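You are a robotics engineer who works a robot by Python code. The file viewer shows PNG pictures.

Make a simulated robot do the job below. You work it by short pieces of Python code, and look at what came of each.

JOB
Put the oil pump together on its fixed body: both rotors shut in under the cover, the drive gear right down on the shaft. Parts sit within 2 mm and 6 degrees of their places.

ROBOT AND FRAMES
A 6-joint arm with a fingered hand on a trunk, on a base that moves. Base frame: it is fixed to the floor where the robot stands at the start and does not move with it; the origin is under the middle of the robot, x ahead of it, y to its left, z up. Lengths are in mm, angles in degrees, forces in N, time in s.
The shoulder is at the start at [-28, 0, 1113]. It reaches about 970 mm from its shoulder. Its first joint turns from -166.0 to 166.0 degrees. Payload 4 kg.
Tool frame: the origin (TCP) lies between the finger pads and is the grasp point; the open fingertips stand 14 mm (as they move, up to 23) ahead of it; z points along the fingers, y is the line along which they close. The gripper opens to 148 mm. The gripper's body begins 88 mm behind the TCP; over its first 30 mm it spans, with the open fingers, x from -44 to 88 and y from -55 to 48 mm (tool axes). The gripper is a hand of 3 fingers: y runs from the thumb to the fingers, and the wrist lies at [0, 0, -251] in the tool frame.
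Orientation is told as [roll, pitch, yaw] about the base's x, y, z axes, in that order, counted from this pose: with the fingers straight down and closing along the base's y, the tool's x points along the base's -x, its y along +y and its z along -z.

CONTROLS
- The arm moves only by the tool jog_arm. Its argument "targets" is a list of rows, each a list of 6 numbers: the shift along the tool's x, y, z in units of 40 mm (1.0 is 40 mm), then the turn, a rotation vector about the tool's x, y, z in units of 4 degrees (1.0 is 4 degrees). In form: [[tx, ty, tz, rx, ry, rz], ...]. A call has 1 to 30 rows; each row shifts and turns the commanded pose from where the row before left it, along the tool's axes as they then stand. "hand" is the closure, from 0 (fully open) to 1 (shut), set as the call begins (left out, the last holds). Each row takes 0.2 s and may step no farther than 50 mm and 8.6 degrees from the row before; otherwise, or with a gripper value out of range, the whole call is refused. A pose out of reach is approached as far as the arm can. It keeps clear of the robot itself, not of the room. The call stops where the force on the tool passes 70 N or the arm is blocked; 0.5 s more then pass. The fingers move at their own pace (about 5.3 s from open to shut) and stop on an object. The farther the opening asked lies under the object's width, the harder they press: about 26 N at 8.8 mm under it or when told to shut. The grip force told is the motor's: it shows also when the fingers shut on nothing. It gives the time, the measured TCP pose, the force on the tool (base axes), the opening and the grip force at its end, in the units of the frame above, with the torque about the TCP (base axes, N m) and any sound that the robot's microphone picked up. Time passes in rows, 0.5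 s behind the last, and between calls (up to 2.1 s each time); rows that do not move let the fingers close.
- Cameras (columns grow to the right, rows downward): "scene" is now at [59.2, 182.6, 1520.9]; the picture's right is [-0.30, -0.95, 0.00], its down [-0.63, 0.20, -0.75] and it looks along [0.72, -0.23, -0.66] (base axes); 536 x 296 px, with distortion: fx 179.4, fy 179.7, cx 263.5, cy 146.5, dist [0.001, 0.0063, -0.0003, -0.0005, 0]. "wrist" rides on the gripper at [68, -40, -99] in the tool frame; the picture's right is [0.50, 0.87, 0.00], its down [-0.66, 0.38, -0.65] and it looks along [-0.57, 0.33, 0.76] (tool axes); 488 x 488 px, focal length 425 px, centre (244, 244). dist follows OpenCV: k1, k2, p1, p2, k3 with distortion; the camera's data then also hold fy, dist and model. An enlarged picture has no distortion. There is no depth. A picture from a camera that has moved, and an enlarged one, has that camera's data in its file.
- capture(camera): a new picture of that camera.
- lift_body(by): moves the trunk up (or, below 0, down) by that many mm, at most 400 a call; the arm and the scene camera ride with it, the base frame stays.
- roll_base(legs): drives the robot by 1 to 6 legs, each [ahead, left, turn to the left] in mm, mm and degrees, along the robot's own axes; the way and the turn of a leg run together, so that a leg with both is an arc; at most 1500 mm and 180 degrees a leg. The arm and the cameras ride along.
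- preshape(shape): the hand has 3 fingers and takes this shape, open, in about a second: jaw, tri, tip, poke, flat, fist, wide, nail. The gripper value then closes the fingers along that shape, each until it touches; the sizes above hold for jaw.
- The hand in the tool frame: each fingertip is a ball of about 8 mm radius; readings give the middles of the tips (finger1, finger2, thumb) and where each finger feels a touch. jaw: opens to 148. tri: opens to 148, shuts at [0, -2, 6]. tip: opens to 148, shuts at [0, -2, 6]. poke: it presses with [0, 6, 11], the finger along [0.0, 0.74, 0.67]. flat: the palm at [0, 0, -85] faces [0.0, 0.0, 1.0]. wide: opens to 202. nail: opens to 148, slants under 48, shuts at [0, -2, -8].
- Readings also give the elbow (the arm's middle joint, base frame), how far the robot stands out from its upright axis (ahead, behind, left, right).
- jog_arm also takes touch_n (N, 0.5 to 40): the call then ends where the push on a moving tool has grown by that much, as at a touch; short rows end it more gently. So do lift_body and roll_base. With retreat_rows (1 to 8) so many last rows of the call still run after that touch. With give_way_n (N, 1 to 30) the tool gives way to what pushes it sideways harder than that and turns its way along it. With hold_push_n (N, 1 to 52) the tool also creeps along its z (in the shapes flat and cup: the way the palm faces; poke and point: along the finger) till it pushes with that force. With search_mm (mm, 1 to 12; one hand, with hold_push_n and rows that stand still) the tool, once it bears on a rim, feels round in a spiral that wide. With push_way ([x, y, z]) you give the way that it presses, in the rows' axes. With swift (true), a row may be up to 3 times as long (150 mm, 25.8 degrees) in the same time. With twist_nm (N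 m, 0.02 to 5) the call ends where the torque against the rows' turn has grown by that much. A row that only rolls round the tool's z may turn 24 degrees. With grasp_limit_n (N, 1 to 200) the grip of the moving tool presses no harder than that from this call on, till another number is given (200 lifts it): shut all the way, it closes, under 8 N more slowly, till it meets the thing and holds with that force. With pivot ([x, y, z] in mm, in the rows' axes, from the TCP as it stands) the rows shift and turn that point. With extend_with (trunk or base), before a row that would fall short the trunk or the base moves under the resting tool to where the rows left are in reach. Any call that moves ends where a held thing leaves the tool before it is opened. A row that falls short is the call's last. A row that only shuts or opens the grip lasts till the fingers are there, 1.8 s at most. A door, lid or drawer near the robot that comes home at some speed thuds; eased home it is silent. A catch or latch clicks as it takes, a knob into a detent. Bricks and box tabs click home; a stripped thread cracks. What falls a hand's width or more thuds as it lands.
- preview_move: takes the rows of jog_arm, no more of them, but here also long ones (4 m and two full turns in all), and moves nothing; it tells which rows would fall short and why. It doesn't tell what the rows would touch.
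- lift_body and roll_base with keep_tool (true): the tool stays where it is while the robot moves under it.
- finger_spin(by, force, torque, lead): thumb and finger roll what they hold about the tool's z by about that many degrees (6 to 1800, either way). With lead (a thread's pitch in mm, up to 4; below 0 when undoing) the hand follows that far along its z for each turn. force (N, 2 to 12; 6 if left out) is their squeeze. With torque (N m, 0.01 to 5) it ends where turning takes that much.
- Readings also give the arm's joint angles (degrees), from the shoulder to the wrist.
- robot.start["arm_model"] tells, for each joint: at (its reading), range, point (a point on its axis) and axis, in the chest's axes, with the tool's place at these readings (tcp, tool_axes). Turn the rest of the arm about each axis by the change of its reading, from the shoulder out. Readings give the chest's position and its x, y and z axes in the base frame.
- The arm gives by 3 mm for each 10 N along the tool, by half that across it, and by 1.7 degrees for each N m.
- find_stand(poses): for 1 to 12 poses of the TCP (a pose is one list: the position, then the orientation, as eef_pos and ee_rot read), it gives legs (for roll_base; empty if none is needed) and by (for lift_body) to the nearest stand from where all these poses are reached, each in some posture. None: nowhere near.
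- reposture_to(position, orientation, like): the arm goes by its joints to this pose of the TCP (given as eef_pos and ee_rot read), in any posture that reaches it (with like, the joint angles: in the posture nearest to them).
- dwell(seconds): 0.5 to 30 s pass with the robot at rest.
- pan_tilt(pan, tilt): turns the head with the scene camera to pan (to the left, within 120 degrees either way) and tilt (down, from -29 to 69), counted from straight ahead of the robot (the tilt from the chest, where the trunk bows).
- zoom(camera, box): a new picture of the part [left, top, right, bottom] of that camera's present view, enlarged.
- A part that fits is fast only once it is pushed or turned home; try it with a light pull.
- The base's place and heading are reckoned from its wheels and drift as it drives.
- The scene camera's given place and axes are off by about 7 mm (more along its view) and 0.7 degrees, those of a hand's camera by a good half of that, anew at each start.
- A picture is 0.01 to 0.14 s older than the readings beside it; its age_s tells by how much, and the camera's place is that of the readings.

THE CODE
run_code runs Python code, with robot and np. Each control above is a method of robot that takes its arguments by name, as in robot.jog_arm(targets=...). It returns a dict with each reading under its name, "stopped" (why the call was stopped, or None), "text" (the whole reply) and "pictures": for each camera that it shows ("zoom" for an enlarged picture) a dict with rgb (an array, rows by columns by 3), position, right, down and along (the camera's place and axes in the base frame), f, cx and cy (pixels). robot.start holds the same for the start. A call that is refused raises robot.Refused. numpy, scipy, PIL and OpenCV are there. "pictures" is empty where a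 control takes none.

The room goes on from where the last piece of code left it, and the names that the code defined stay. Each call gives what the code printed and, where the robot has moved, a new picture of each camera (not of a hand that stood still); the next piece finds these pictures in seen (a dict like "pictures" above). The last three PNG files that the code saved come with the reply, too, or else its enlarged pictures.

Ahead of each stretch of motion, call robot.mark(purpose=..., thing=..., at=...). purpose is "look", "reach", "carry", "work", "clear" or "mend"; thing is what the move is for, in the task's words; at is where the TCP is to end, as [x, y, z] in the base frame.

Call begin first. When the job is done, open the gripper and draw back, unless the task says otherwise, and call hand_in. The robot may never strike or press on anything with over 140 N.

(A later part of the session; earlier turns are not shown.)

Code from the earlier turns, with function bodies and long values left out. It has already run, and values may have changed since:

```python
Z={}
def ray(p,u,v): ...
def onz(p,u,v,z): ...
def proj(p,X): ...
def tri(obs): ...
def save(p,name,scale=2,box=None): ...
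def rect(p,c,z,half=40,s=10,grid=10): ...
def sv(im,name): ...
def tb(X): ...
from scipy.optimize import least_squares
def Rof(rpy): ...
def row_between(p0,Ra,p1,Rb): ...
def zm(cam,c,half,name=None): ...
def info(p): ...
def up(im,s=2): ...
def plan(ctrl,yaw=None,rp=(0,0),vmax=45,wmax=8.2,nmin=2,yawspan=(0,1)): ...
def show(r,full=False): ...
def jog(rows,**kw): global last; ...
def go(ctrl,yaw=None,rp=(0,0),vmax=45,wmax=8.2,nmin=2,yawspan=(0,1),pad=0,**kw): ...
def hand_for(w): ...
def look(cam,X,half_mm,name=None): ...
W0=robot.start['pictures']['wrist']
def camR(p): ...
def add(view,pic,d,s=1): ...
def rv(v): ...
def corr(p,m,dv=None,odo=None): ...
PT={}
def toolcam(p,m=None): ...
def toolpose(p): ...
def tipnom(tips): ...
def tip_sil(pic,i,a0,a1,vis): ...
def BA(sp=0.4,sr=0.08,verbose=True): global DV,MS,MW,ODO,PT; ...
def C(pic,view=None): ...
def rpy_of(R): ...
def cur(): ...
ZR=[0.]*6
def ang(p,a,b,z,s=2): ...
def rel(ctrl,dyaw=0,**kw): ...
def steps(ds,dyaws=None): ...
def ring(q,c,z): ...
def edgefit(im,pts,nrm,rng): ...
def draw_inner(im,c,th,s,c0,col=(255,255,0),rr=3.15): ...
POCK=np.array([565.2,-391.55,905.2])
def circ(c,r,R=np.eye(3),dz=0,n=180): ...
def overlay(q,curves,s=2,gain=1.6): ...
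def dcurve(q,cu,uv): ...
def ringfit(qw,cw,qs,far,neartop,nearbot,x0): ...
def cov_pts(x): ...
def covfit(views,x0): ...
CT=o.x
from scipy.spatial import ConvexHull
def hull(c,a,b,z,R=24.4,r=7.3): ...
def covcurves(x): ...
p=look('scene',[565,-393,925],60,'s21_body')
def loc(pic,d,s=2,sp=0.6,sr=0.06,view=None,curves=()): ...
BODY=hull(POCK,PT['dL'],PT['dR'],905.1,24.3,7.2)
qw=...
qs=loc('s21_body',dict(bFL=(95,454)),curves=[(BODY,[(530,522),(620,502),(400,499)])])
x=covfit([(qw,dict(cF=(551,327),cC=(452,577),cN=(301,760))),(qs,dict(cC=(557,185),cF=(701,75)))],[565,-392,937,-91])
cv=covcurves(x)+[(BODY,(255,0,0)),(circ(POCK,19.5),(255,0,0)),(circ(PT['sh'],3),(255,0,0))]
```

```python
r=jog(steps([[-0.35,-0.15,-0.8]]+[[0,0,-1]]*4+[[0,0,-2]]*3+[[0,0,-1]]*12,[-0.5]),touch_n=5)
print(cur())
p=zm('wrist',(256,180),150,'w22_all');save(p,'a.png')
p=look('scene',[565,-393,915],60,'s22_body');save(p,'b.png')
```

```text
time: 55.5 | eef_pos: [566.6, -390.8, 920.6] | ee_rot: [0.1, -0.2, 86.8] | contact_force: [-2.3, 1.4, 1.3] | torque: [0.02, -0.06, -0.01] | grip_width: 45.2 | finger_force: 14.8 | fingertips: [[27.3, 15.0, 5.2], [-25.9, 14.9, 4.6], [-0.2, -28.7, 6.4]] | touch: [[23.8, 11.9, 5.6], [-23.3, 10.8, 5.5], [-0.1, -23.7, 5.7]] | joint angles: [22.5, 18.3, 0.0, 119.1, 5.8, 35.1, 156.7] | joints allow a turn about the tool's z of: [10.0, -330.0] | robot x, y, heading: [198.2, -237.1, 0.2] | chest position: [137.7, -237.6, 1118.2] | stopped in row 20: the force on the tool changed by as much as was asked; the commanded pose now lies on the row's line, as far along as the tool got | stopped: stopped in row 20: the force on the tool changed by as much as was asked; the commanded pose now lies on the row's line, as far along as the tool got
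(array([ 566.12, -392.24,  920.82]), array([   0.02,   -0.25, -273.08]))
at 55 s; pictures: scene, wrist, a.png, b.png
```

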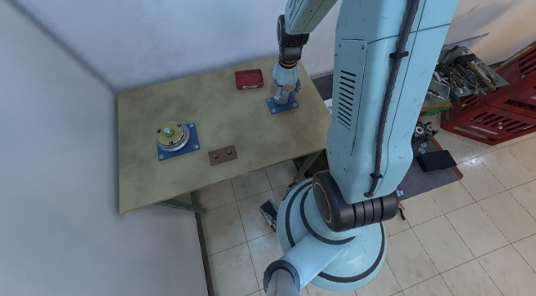

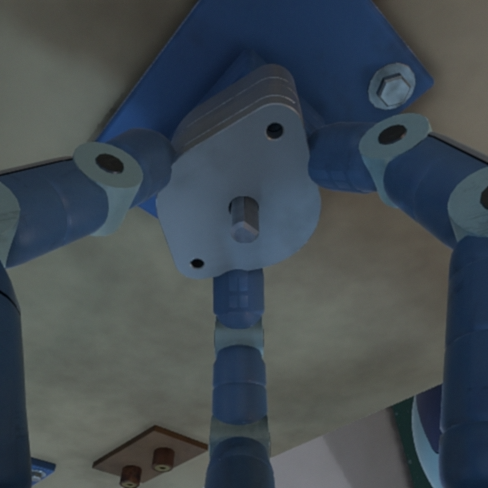

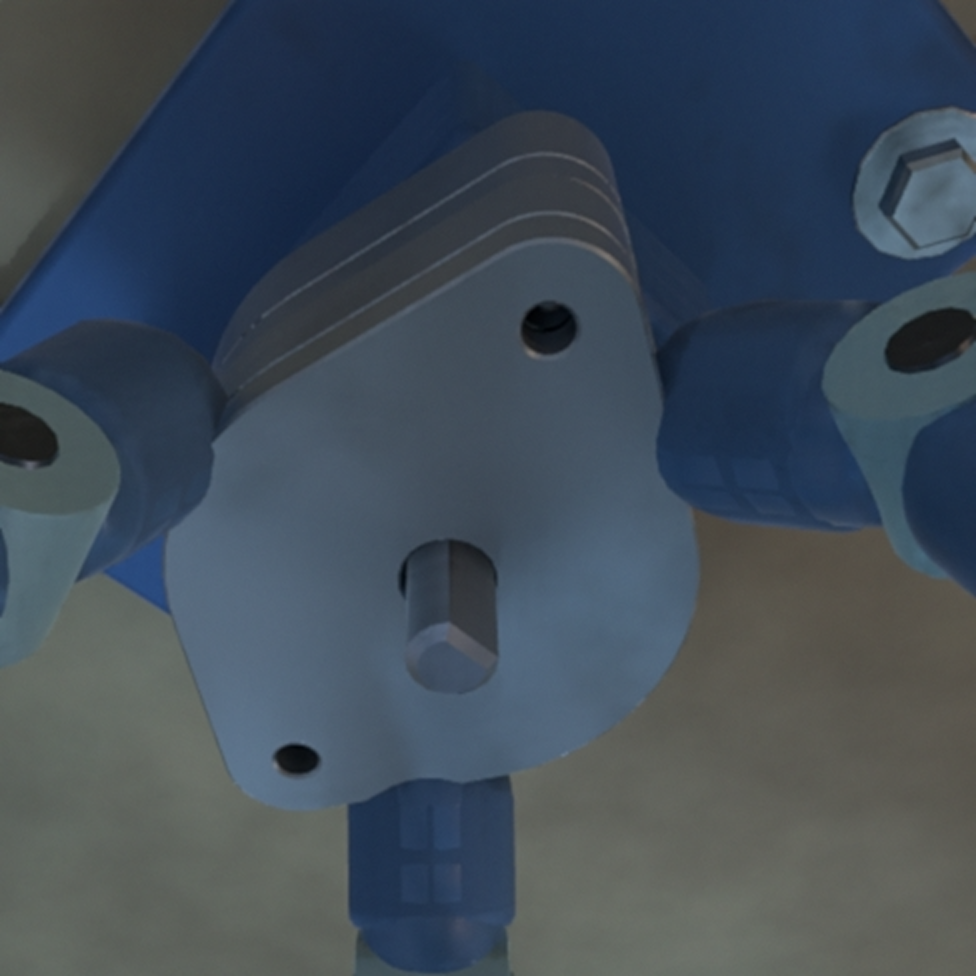

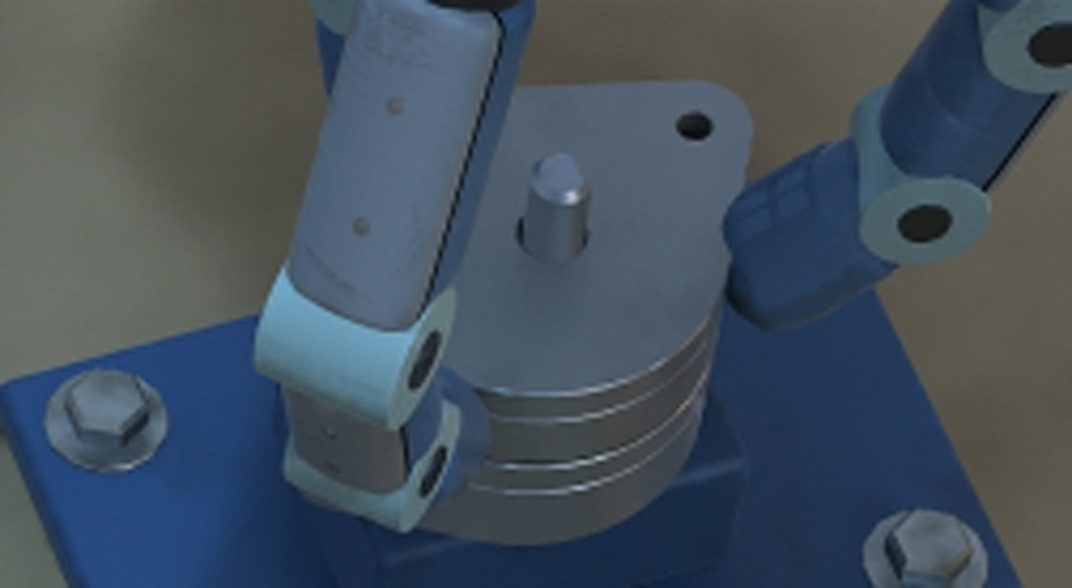

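```python
qw=loc('w22_all',dict(sh=(451,666),bNR=(936,201)))
qs=loc('s22_body',dict(bFL=(104,400),sh=(560,169)))
x=covfit([(qw,dict(cF=(549,329),cN=(296,761))),(qs,dict(cC=(553,234),cF=(694,124)))],[565,-392,918,-91])
robot.mark(purpose='work',thing='cover',at=[566,-392,919.5])
r=jog([ZR]*5,hold_push_n=10)
print(cur())
p=zm('wrist',(256,180),150,'w23_all');save(p,'a.png')
p=look('scene',[565,-393,915],60,'s23_body');save(p,'b.png')
sv(np.hstack([rect(C('w1_gear'),PT['gC'],PT['gC'][2],26,15,5),rect(C('w1_gear'),PT['gC'],PT['gC'][2],6.5,60,2)]),'c.png')
```

```text
w22_all dv [ 0.07 -0.16  0.85 -0.01  0.03 -0.01] max px 0.7682364834084865
s22_body dv [-0.14  0.   -0.18  0.01 -0.01 -0.03] max px 1.0183924209569568
cover [ 564.88 -393.86  918.67  -90.76] res [ 0.09  1.1   0.98 -1.57 -0.96 -0.61 -0.08 -0.48]
time: 56.6 | eef_pos: [564.9, -391.1, 919.6] | ee_rot: [-0.3, -0.2, 86.7] | contact_force: [-3.8, 2.2, 10.7] | mean force: [-2.73, 1.85, 6.56] | torque: [0.0, -0.08, -0.01] | grip_width: 45.6 | finger_force: 15.1 | fingertips: [[25.9, 15.5, 6.3], [-27.0, 14.8, 5.2], [-0.2, -28.7, 6.4]] | touch: [[22.4, 11.4, 5.2], [-23.0, 11.1, 5.1], [-0.2, -24.3, 7.2]] | joint angles: [22.5, 18.6, 0.0, 119.1, 5.8, 34.8, 156.6] | joints allow a turn about the tool's z of: [10.0, -330.0] | robot x, y, heading: [198.2, -237.1, 0.2] | chest position: [137.6, -235.1, 1117.2] | stopped: None
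(array([ 566.55, -392.27,  920.43]), array([  -0.06,   -0.15, -273.16]))
at 57 s; pictures: scene, wrist, a.png, b.png, c.png
```

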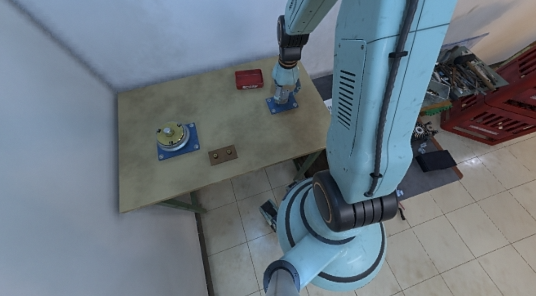

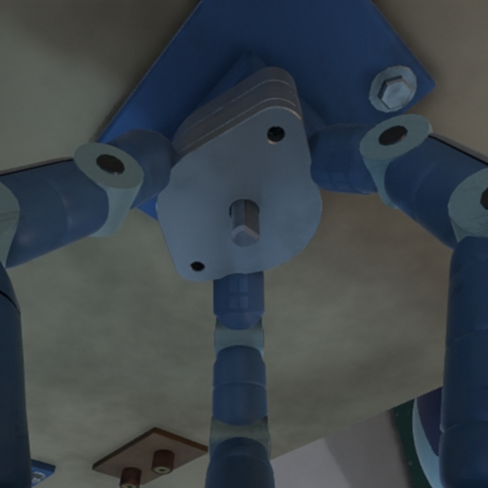

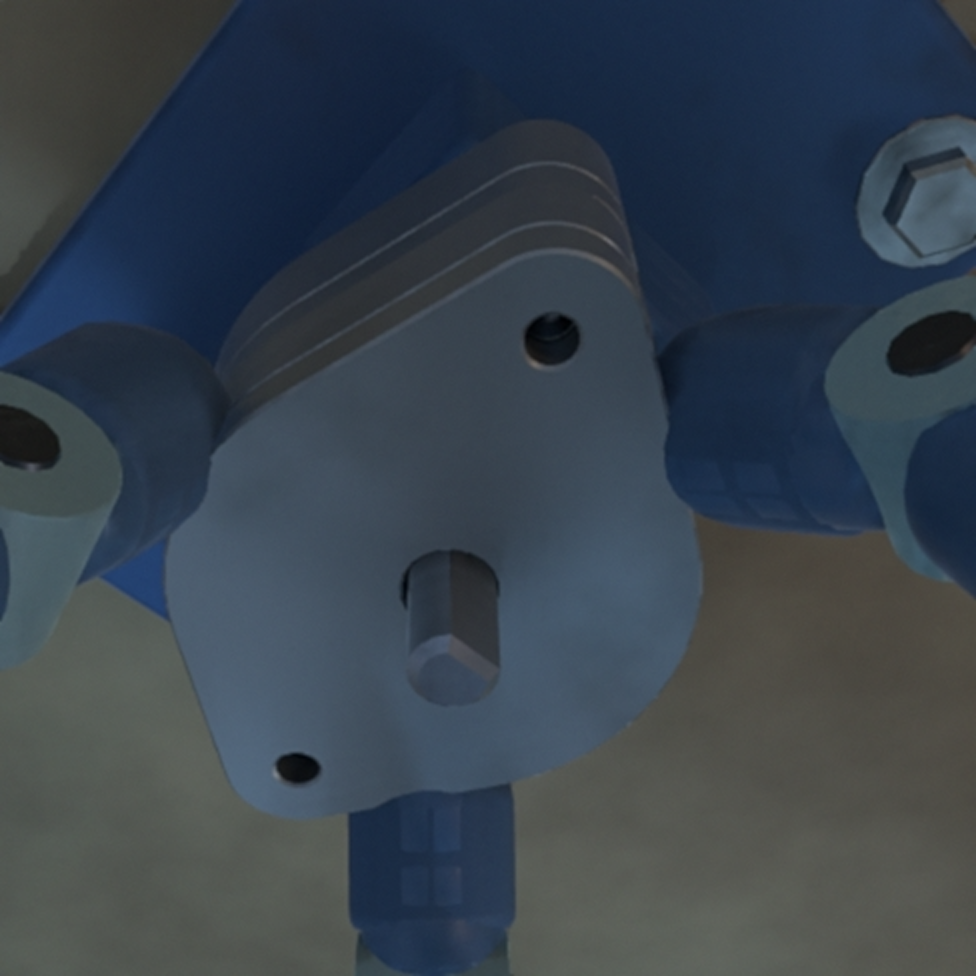

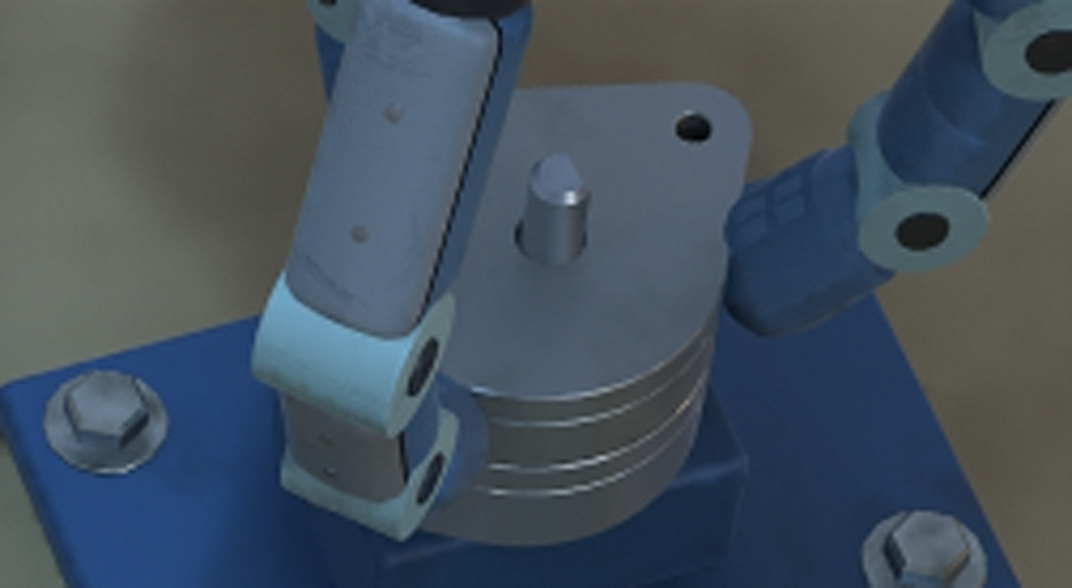

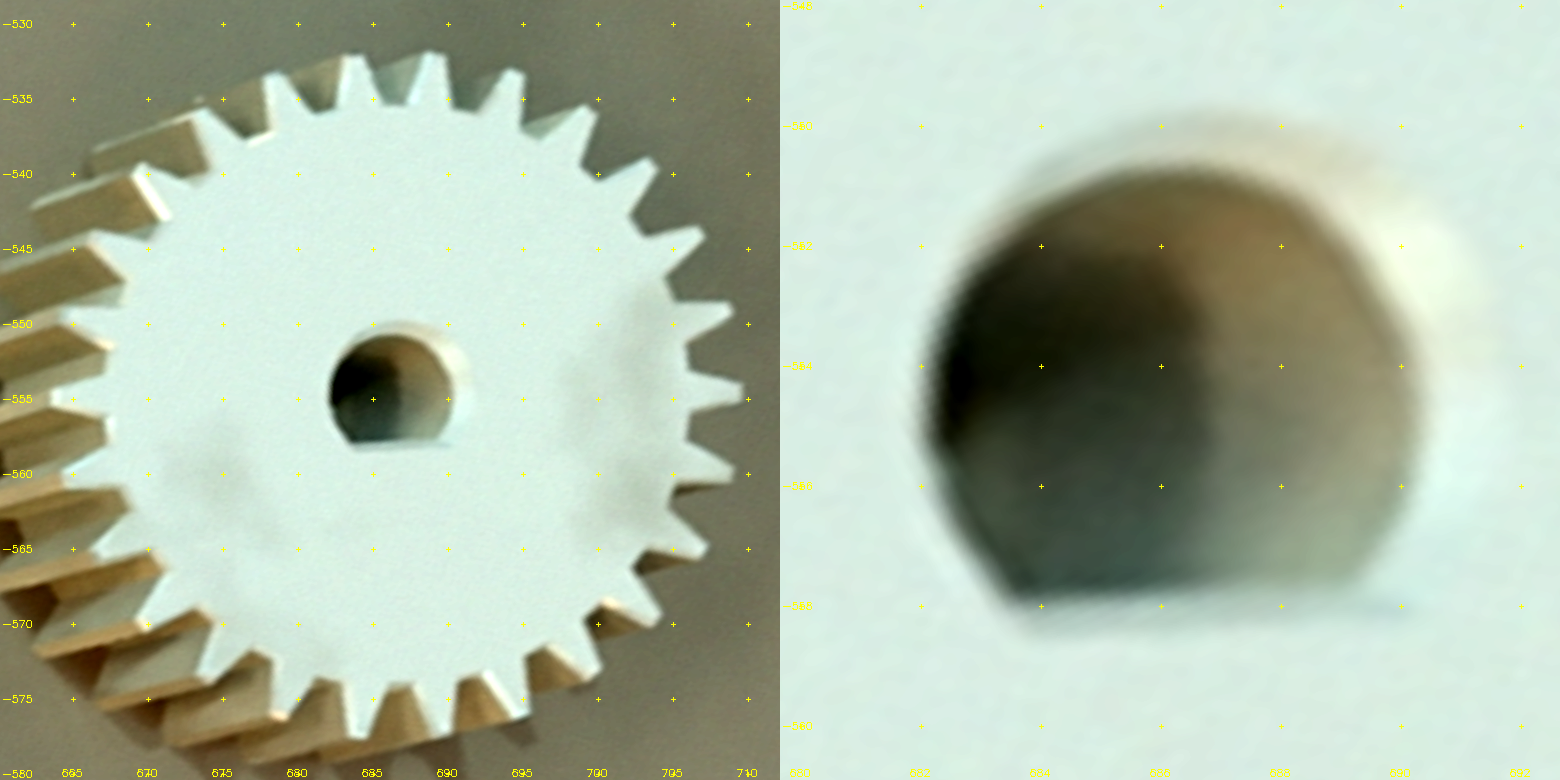

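```python
q=corr(dict(W0),MW,None,ODO)
for uv in [(300,204),(400,125),(470,58)]:
    X=onz(q,*uv,0);print('skirting',X,tb(X))
q=corr(dict(seen['scene']),MS)
for uv in [(296,51),(117,93),(344,141)]:
    X=onz(q,*uv,860.3);print('table corner',X,tb(X))
print(tb(PT['gC']))
p=zm('scene',(290,62),50);save(p,'a.png')
```

```text
skirting [823.17 223.48   0.  ] [311.93 844.72]
skirting [404.15 323.67   0.  ] [-118.6   824.52]
skirting [147.54 352.77   0.  ] [-373.29  781.15]
table corner [ 777.19 -641.27  860.3 ] [508.15   0.92]
table corner [1011.68  163.42  860.3 ] [509.79 839.42]
table corner [ 288.29 -486.1   860.3 ] [-4.83 14.12]
[396.51  59.09]
at 57 s; pictures: a.png
```

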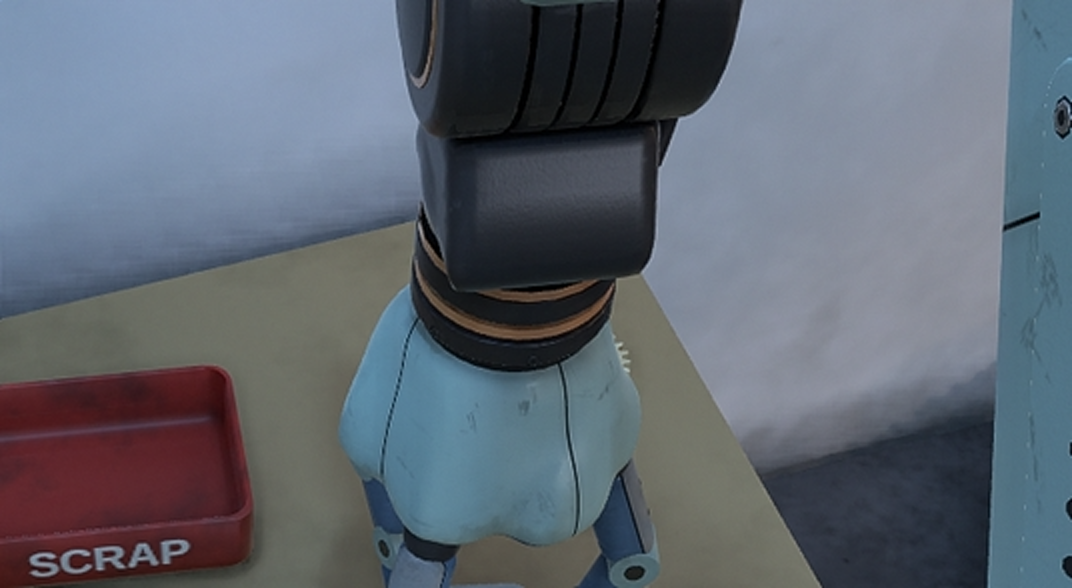

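```python
robot.mark(purpose='clear',thing='cover',at=[566,-392,955])
r=jog(steps([[0,0,1.5],[0,0,1.0],[0,0,3],[0,0,7],[0,0,11],[0,0,10],[0,0,5]]),hand=hand_for(62))
print(cur())
p=look('wrist',[565,-393,912],42,'w24_body');save(p,'a.png')
p=look('scene',[565,-393,910],45,'s24_body');save(p,'b.png')
```

```text
time: 59.0 | eef_pos: [565.7, -391.9, 954.8] | ee_rot: [0.0, -0.1, 87.0] | contact_force: [0.0, 1.3, -0.8] | torque: [0.04, 0.0, -0.04] | grip_width: 62.3 | finger_force: 0.0 | fingertips: [[34.1, 19.8, 5.8], [-34.3, 20.9, 6.3], [-0.1, -39.0, 5.9]] | joint angles: [22.8, 14.5, 0.0, 117.8, 5.2, 40.3, 157.1] | joints allow a turn about the tool's z of: [10.0, -330.0] | robot x, y, heading: [198.2, -237.1, 0.2] | chest position: [138.6, -237.2, 1116.4] | stopped: None
(array([ 565.53, -391.61,  955.84]), array([   0.06,   -0.25, -273.14]))
at 59 s; pictures: scene, wrist, a.png, b.png
```

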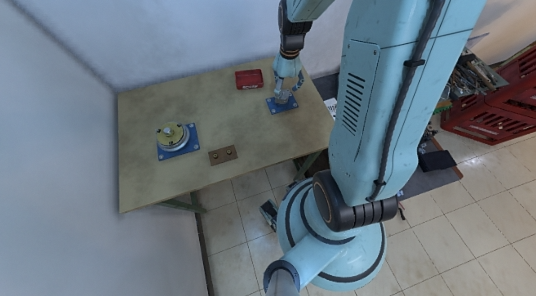

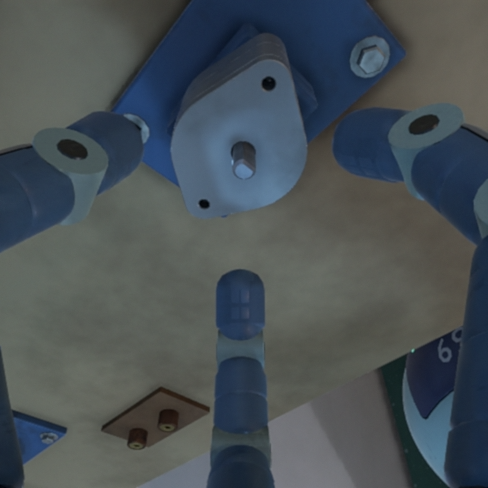

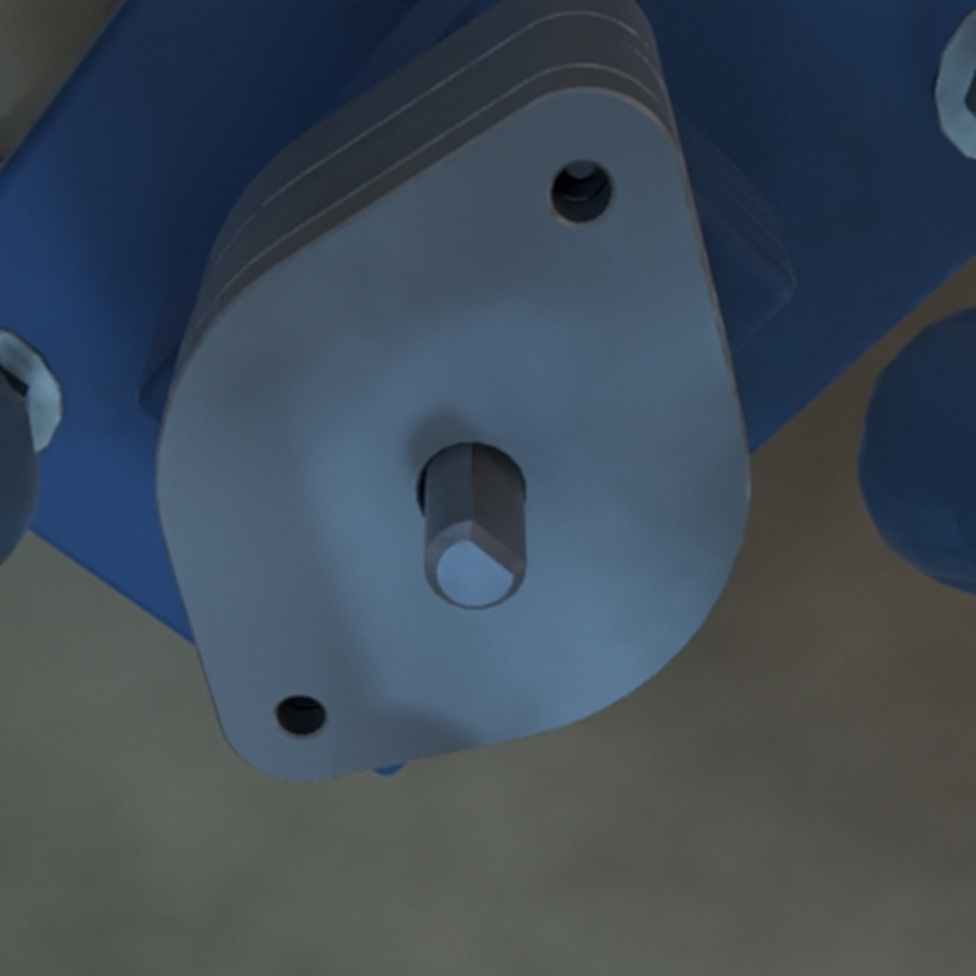

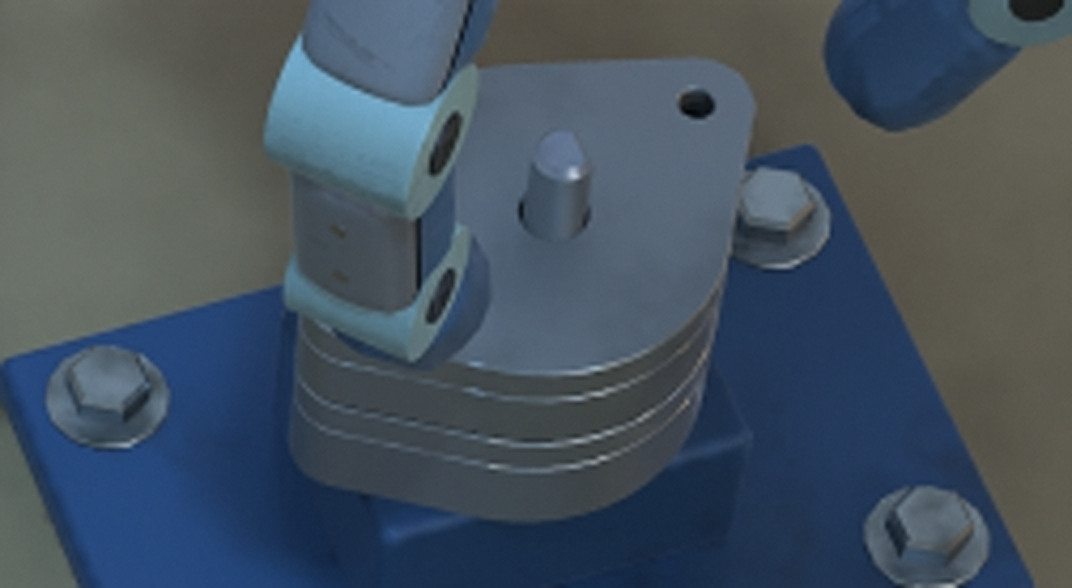

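```python
qw=loc('w24_body',dict(sh=(475,572),dR=(580,165)))
qs=loc('s24_body',dict(bFL=(107,376),sh=(562,147),bFR=(777,196)))
x=covfit([(qw,dict(cF=(581,193),cC=(471,491),cN=(301,717))),(qs,dict(cC=(554,211),cF=(696,102)))],[565,-392,918,-91])
for k,v in cov_pts(x).items(): PT['k'+k[1]]=v
print(ang(qw,(469,539),(514,574),930.6),ang(qw,(471,520),(527,563),929.4))
robot.mark(purpose='reach',thing='drive gear',at=[686.6,-554.7,874.5])
r=go([[640,-490,975],[686.6,-554.7,950],[686.6,-554.7,925],[686.6,-554.7,880]],yaw=-160,vmax=32,yawspan=(0,0.8))
print(cur())
p=zm('wrist',(244,190),105,'w25_all');save(p,'a.png')
p=look('scene',PT['gC'],50,'s25_gear');save(p,'b.png')
p=look('wrist',[686.6,-554.7,868],11,'w25_hole')
sv(np.hstack([rect(C('w25_all'),PT['gC'],868.3,26,15,5),rect(C('w25_hole'),PT['gC'],868.3,7.8,50,2)]),'c.png')
```

```text
w24_body dv [ 0.86 -1.39  0.01 -0.04 -0.02 -0.  ] max px 0.7726103974181342
s24_body dv [-0.18  0.03 -0.05  0.01 -0.01 -0.02] max px 0.6391969256499124
cover [ 564.97 -393.79  918.52  -90.87] res [-0.06  0.82  0.34 -0.37  0.37 -0.71 -0.64 -0.2  -0.11 -0.47]
(-15.3, 4.68) (-14.7, 5.8)
time: 62.9 | eef_pos: [686.2, -554.4, 876.4] | ee_rot: [-0.3, -0.1, -160.1] | contact_force: [-0.2, 0.1, 1.0] | torque: [0.03, -0.03, 0.01] | grip_width: 62.3 | finger_force: 0.1 | fingertips: [[34.1, 19.8, 5.8], [-34.3, 20.9, 6.3], [-0.1, -39.0, 5.9]] | joint angles: [32.5, 44.5, 0.0, 77.7, 5.8, 51.3, 34.7] | joints allow a turn about the tool's z of: [130.0, -200.0] | robot x, y, heading: [198.2, -237.1, 0.2] | chest position: [138.5, -237.2, 1116.4] | stopped: None
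(array([ 685.28, -553.86,  877.62]), array([  -0.17,   -0.03, -160.1 ]))
at 63 s; pictures: scene, wrist, a.png, b.png, c.png
```

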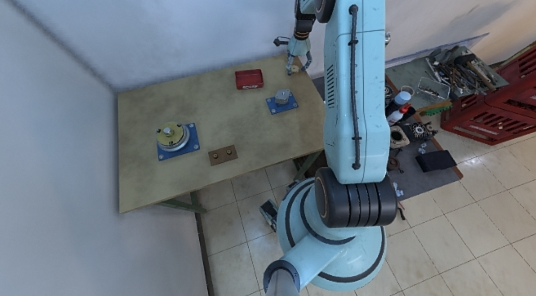

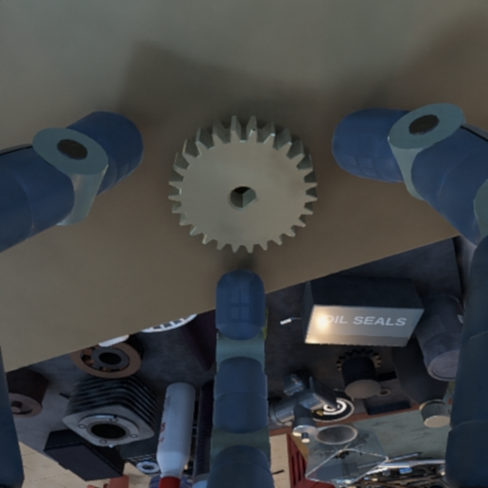

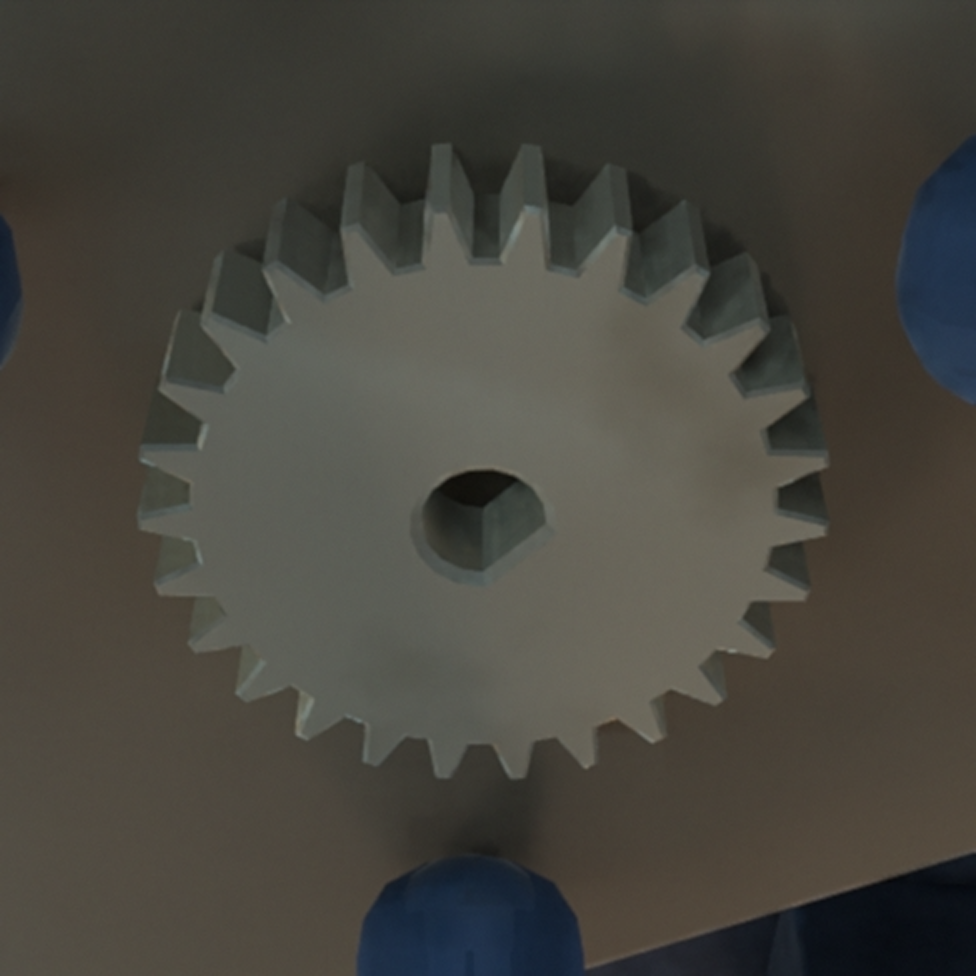

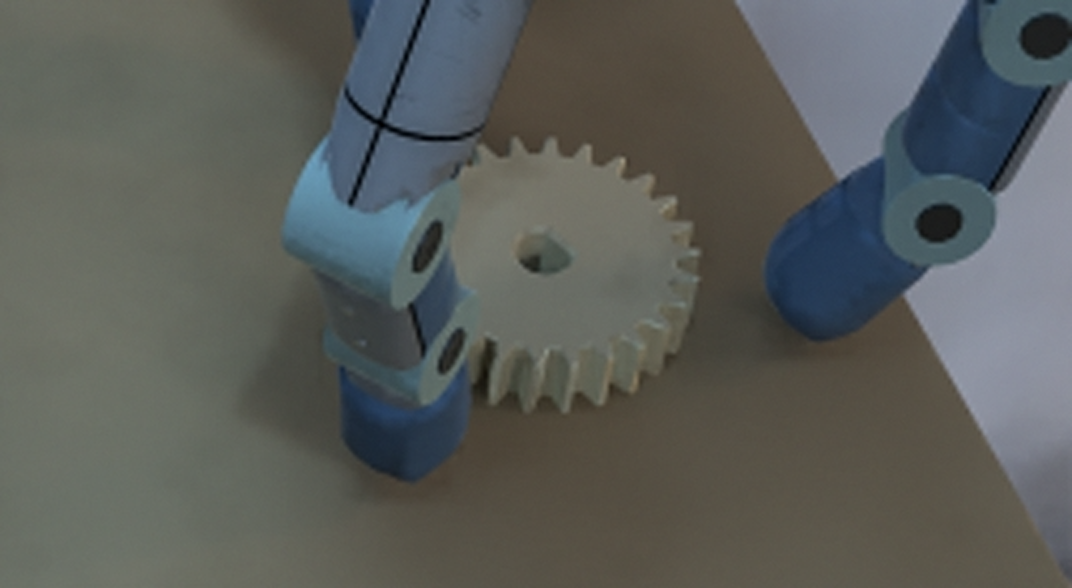

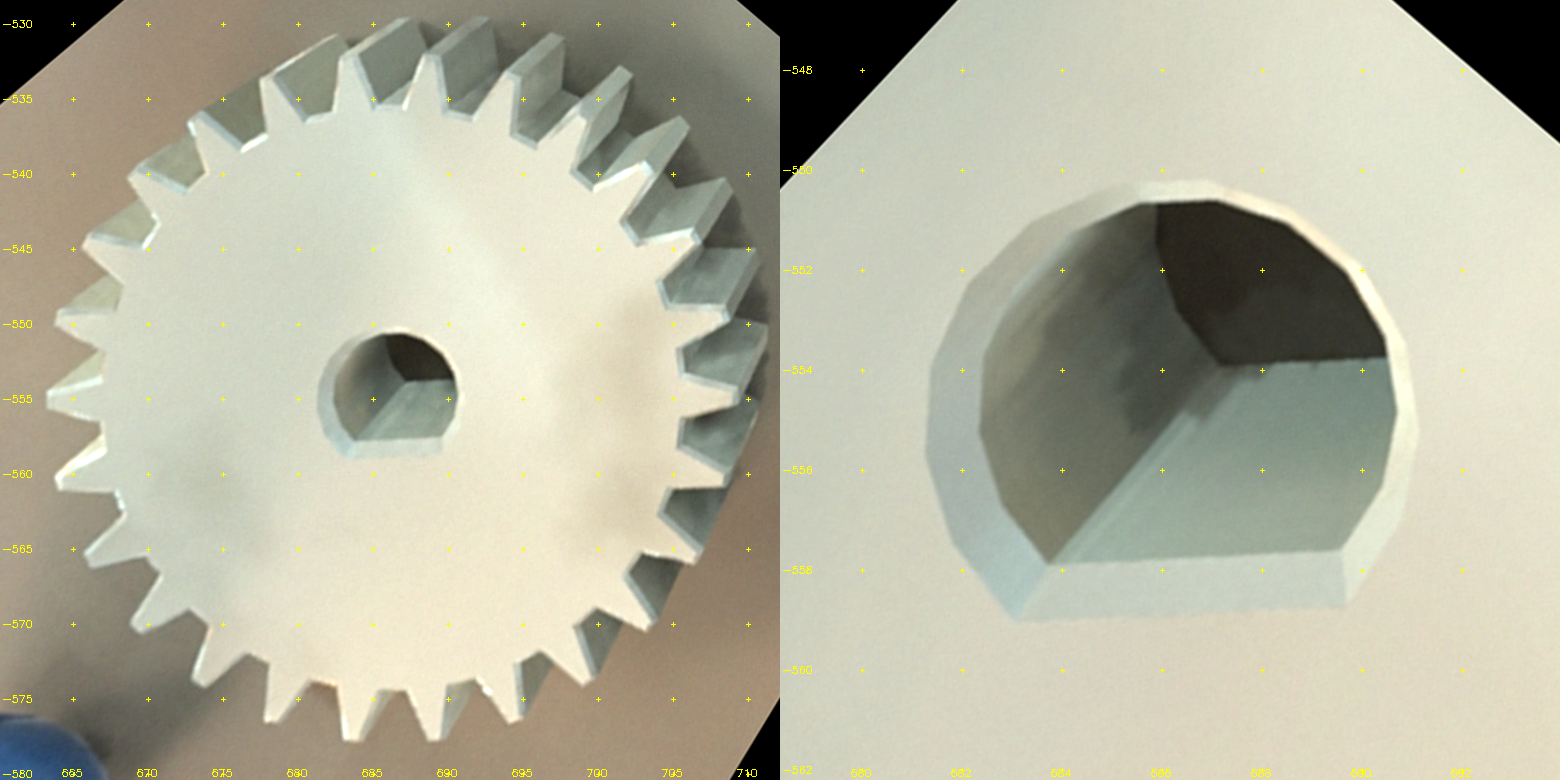

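```python
r=jog(steps([[0.9,-1.0,-1.5]]+[[0,0,-0.8]]*4),touch_n=2.5)
r=jog([ZR]*5,hand=1.0,grasp_limit_n=12,hold_push_n=3)
print(cur())
p=zm('wrist',(244,190),105,'w26_all');save(p,'a.png')
p=look('scene',PT['gC'],50,'s26_gear');save(p,'b.png')
```

```text
time: 64.5 | eef_pos: [687.2, -555.7, 875.3] | ee_rot: [-0.2, 0.0, -160.1] | contact_force: [0.5, 0.0, 0.4] | torque: [-0.03, 0.0, -0.02] | grip_width: 62.8 | finger_force: 0.2 | fingertips: [[34.1, 19.8, 5.8], [-34.1, 18.3, 5.1], [-0.1, -39.0, 5.9]] | touch: [[32.9, 20.6, 15.0], -, -] | joint angles: [32.5, 44.9, 0.0, 77.2, 5.8, 51.3, 34.7] | joints allow a turn about the tool's z of: [130.0, -200.0] | robot x, y, heading: [198.2, -237.1, 0.2] | chest position: [138.5, -237.1, 1116.3] | stopped in row 5: the force on the tool changed by as much as was asked; the commanded pose now lies on the row's line, as far along as the tool got | stopped: stopped in row 5: the force on the tool changed by as much as was asked; the commanded pose now lies on the row's line, as far along as the tool got
time: 67.6 | eef_pos: [688.7, -554.7, 875.0] | ee_rot: [-0.2, 0.0, -160.1] | contact_force: [0.4, -0.4, 4.4] | mean force: [-0.07, 0.13, 2.49] | torque: [-0.03, 0.0, -0.01] | grip_width: 42.1 | finger_force: 12.2 | fingertips: [[23.4, 13.1, 5.0], [-23.7, 14.3, 5.0], [0.2, -28.1, 5.6]] | touch: [[19.7, 10.5, 7.3], [-19.7, 12.2, 6.9], [-0.1, -23.1, 6.1]] | joint angles: [32.5, 45.0, 0.0, 77.2, 5.8, 51.1, 34.7] | joints allow a turn about the tool's z of: [130.0, -200.0] | robot x, y, heading: [198.2, -237.1, 0.2] | chest position: [138.3, -237.0, 1116.4] | stopped: None
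(array([ 687.49, -555.06,  873.52]), array([  -0.17,   -0.03, -160.  ]))
at 68 s; pictures: scene, wrist, a.png, b.png
```

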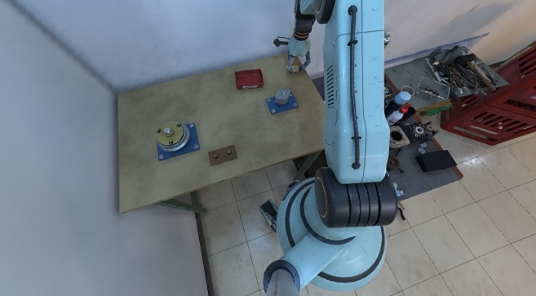

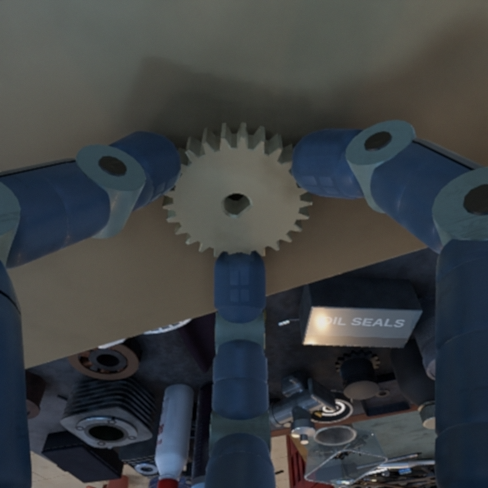

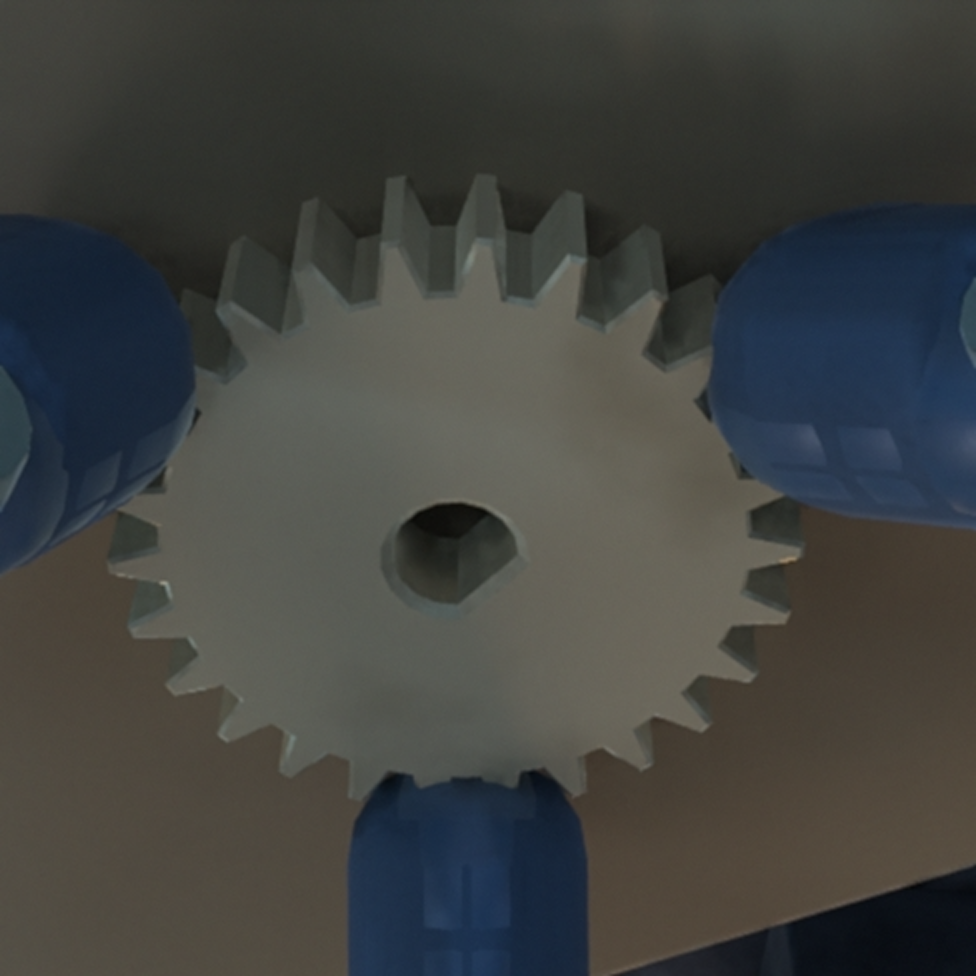

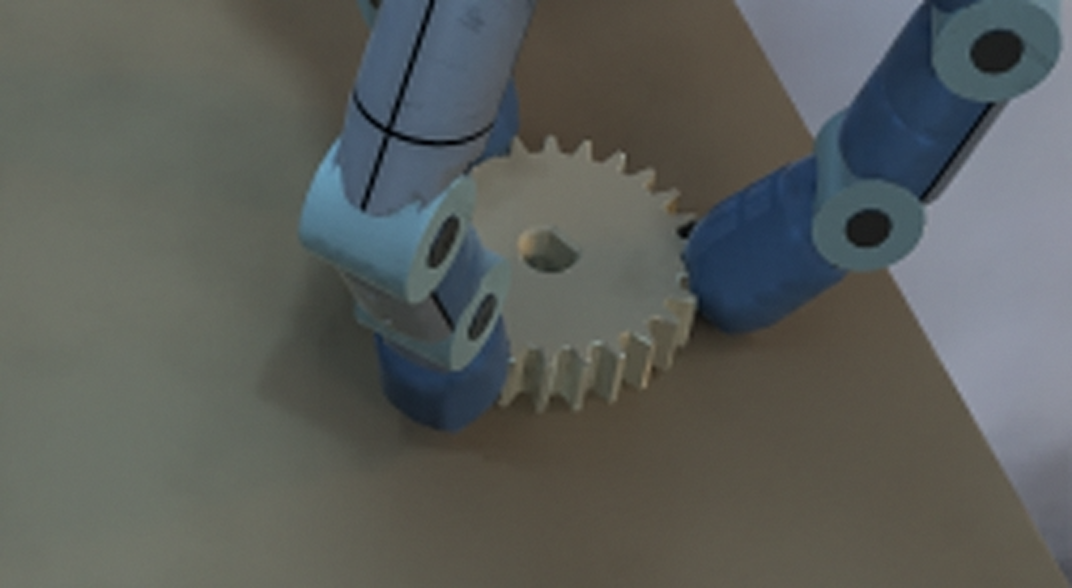

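```python
robot.mark(purpose='carry',thing='drive gear',at=[565,-393.5,933])
r=jog(steps([[0,0,2],[0,0,3],[0,0,4]]))
print(cur())
p=zm('wrist',(244,190),105,'w27_all');save(p,'a.png')
p=look('scene',PT['gC'],50,'s27_gear');save(p,'b.png')
p=zm('wrist',(236,204),37,'w27_hole');z=cur()[0][2]-6.3;c=onz(C('w27_hole'),244,244,z);print(c)
sv(rect(C('w27_hole'),c,z,7.8,50,2),'c.png')
```

```text
time: 68.5 | eef_pos: [687.2, -555.7, 882.4] | ee_rot: [-0.2, 0.0, -160.1] | contact_force: [-0.6, 0.8, -1.4] | torque: [-0.01, -0.03, -0.02] | grip_width: 41.9 | finger_force: 12.5 | fingertips: [[23.4, 13.1, 5.0], [-23.7, 14.3, 5.0], [0.2, -28.1, 5.6]] | touch: [[19.1, 9.8, 6.1], [-18.6, 11.6, 6.2], [-0.8, -23.5, 6.5]] | joint angles: [32.6, 44.4, 0.0, 76.9, 5.7, 52.1, 34.7] | joints allow a turn about the tool's z of: [130.0, -200.0] | robot x, y, heading: [198.2, -237.1, 0.2] | chest position: [138.5, -237.1, 1116.4] | stopped: None
(array([ 687.75, -556.46,  881.59]), array([  -0.22,   -0.12, -160.06]))
[ 687.06 -556.3   875.29]
at 69 s; pictures: scene, wrist, a.png, b.png, c.png
```

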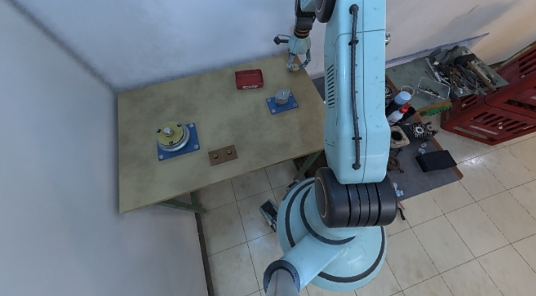

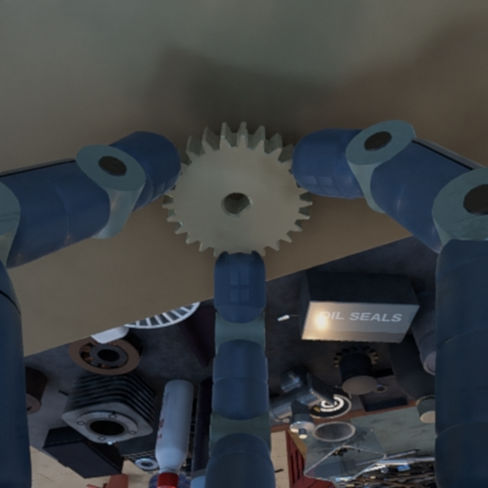

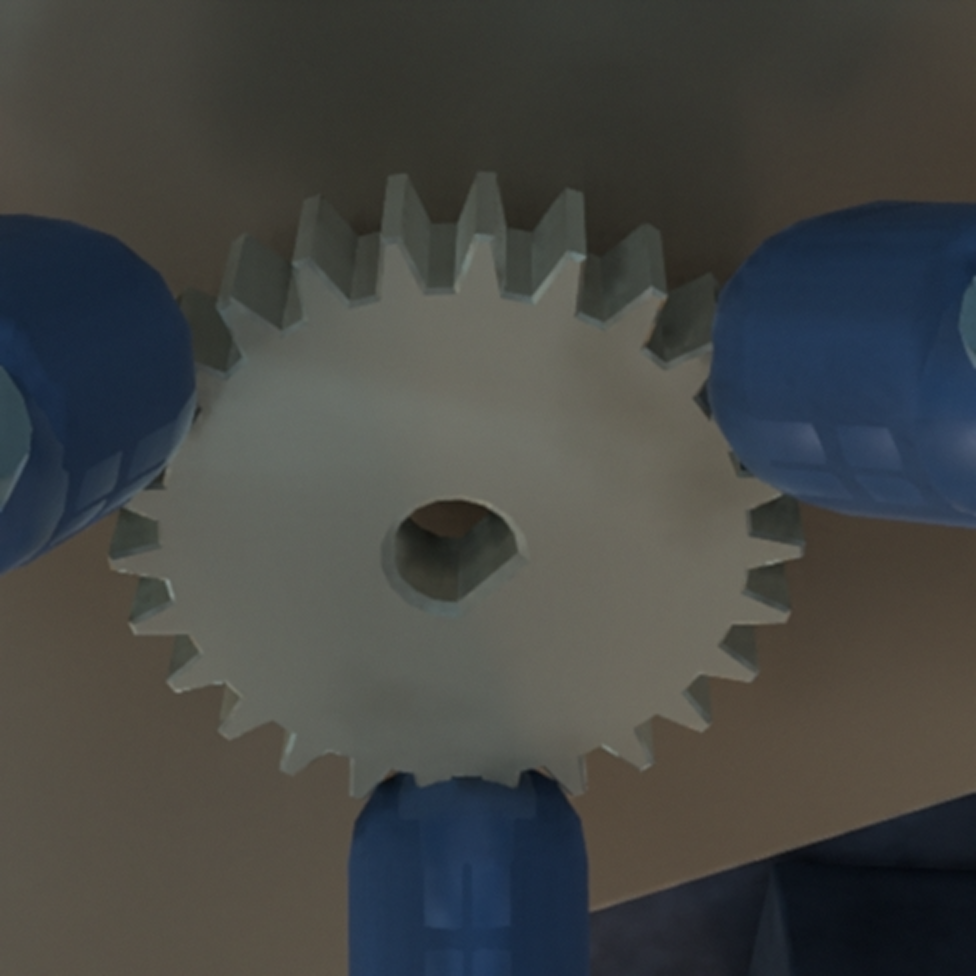

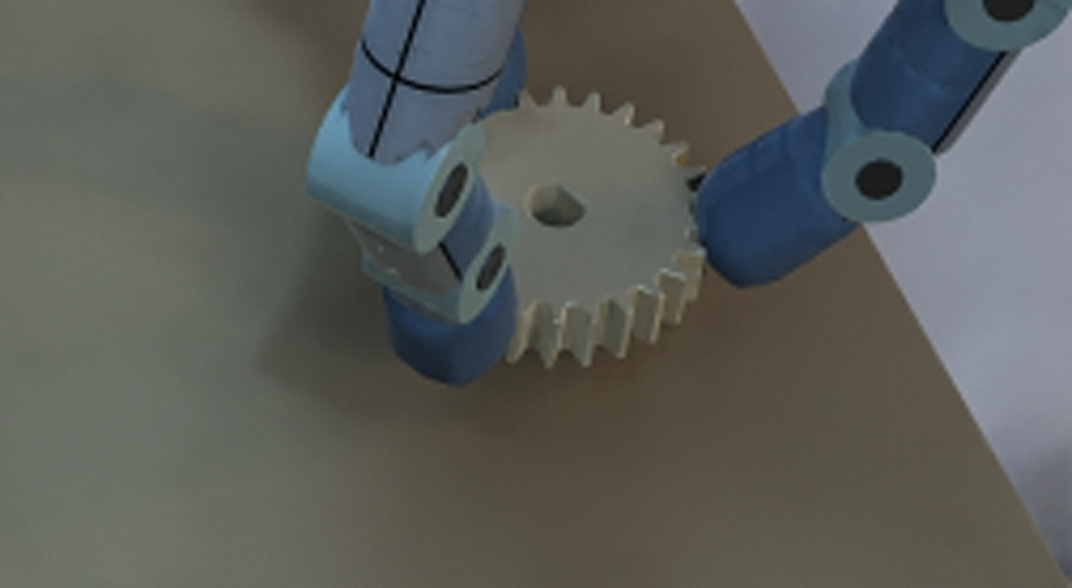

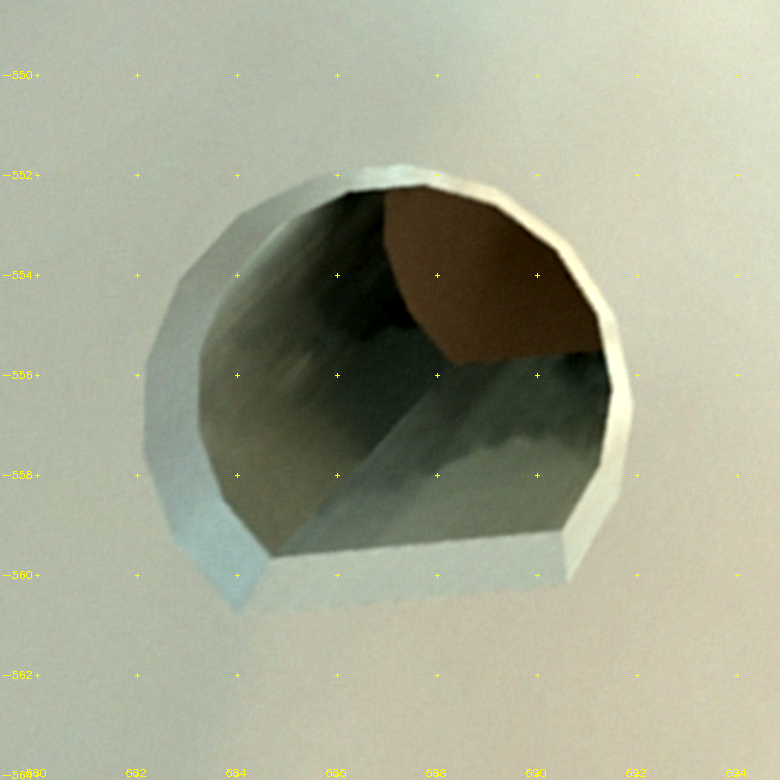

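```python
r=go([[686,-554,945],[650,-505,980],[572,-402,978],[565.4,-393.6,948.5]],yaw=-181.5,rp=(-0.3,-0.1),vmax=25,yawspan=(0.25,0.95))
print(cur())
p=zm('wrist',(244,150),140,'w28_all');save(p,'a.png')
p=look('scene',[565,-393,925],60,'s28_body');save(p,'b.png')
p=zm('wrist',(236,204),37,'w28_hole');z=cur()[0][2]-6.3;c=onz(C('w28_hole'),244,244,z);print(c)
sv(rect(C('w28_hole'),c,z,7.8,50,2),'c.png')
```

```text
time: 71.3 | eef_pos: [564.7, -394.3, 949.3] | ee_rot: [-0.4, 0.2, 178.6] | contact_force: [-0.5, 0.4, 0.4] | torque: [0.02, -0.03, 0.0] | grip_width: 41.4 | finger_force: 11.9 | fingertips: [[23.4, 13.1, 5.0], [-24.3, 12.6, 6.0], [0.2, -28.1, 5.6]] | touch: [[18.9, 10.1, 5.9], [-20.8, 11.9, 6.0], [-0.5, -22.8, 6.0]] | joint angles: [23.3, 15.0, 0.0, 118.3, 5.8, 39.2, 64.3] | joints allow a turn about the tool's z of: [100.0, -230.0] | robot x, y, heading: [198.2, -237.1, 0.2] | chest position: [138.7, -237.3, 1116.4] | stopped: None
(array([ 565.2 , -395.32,  950.3 ]), array([  -0.4 ,    0.19, -181.4 ]))
[ 564.65 -394.9   944.  ]
at 71 s; pictures: scene, wrist, a.png, b.png, c.png
```

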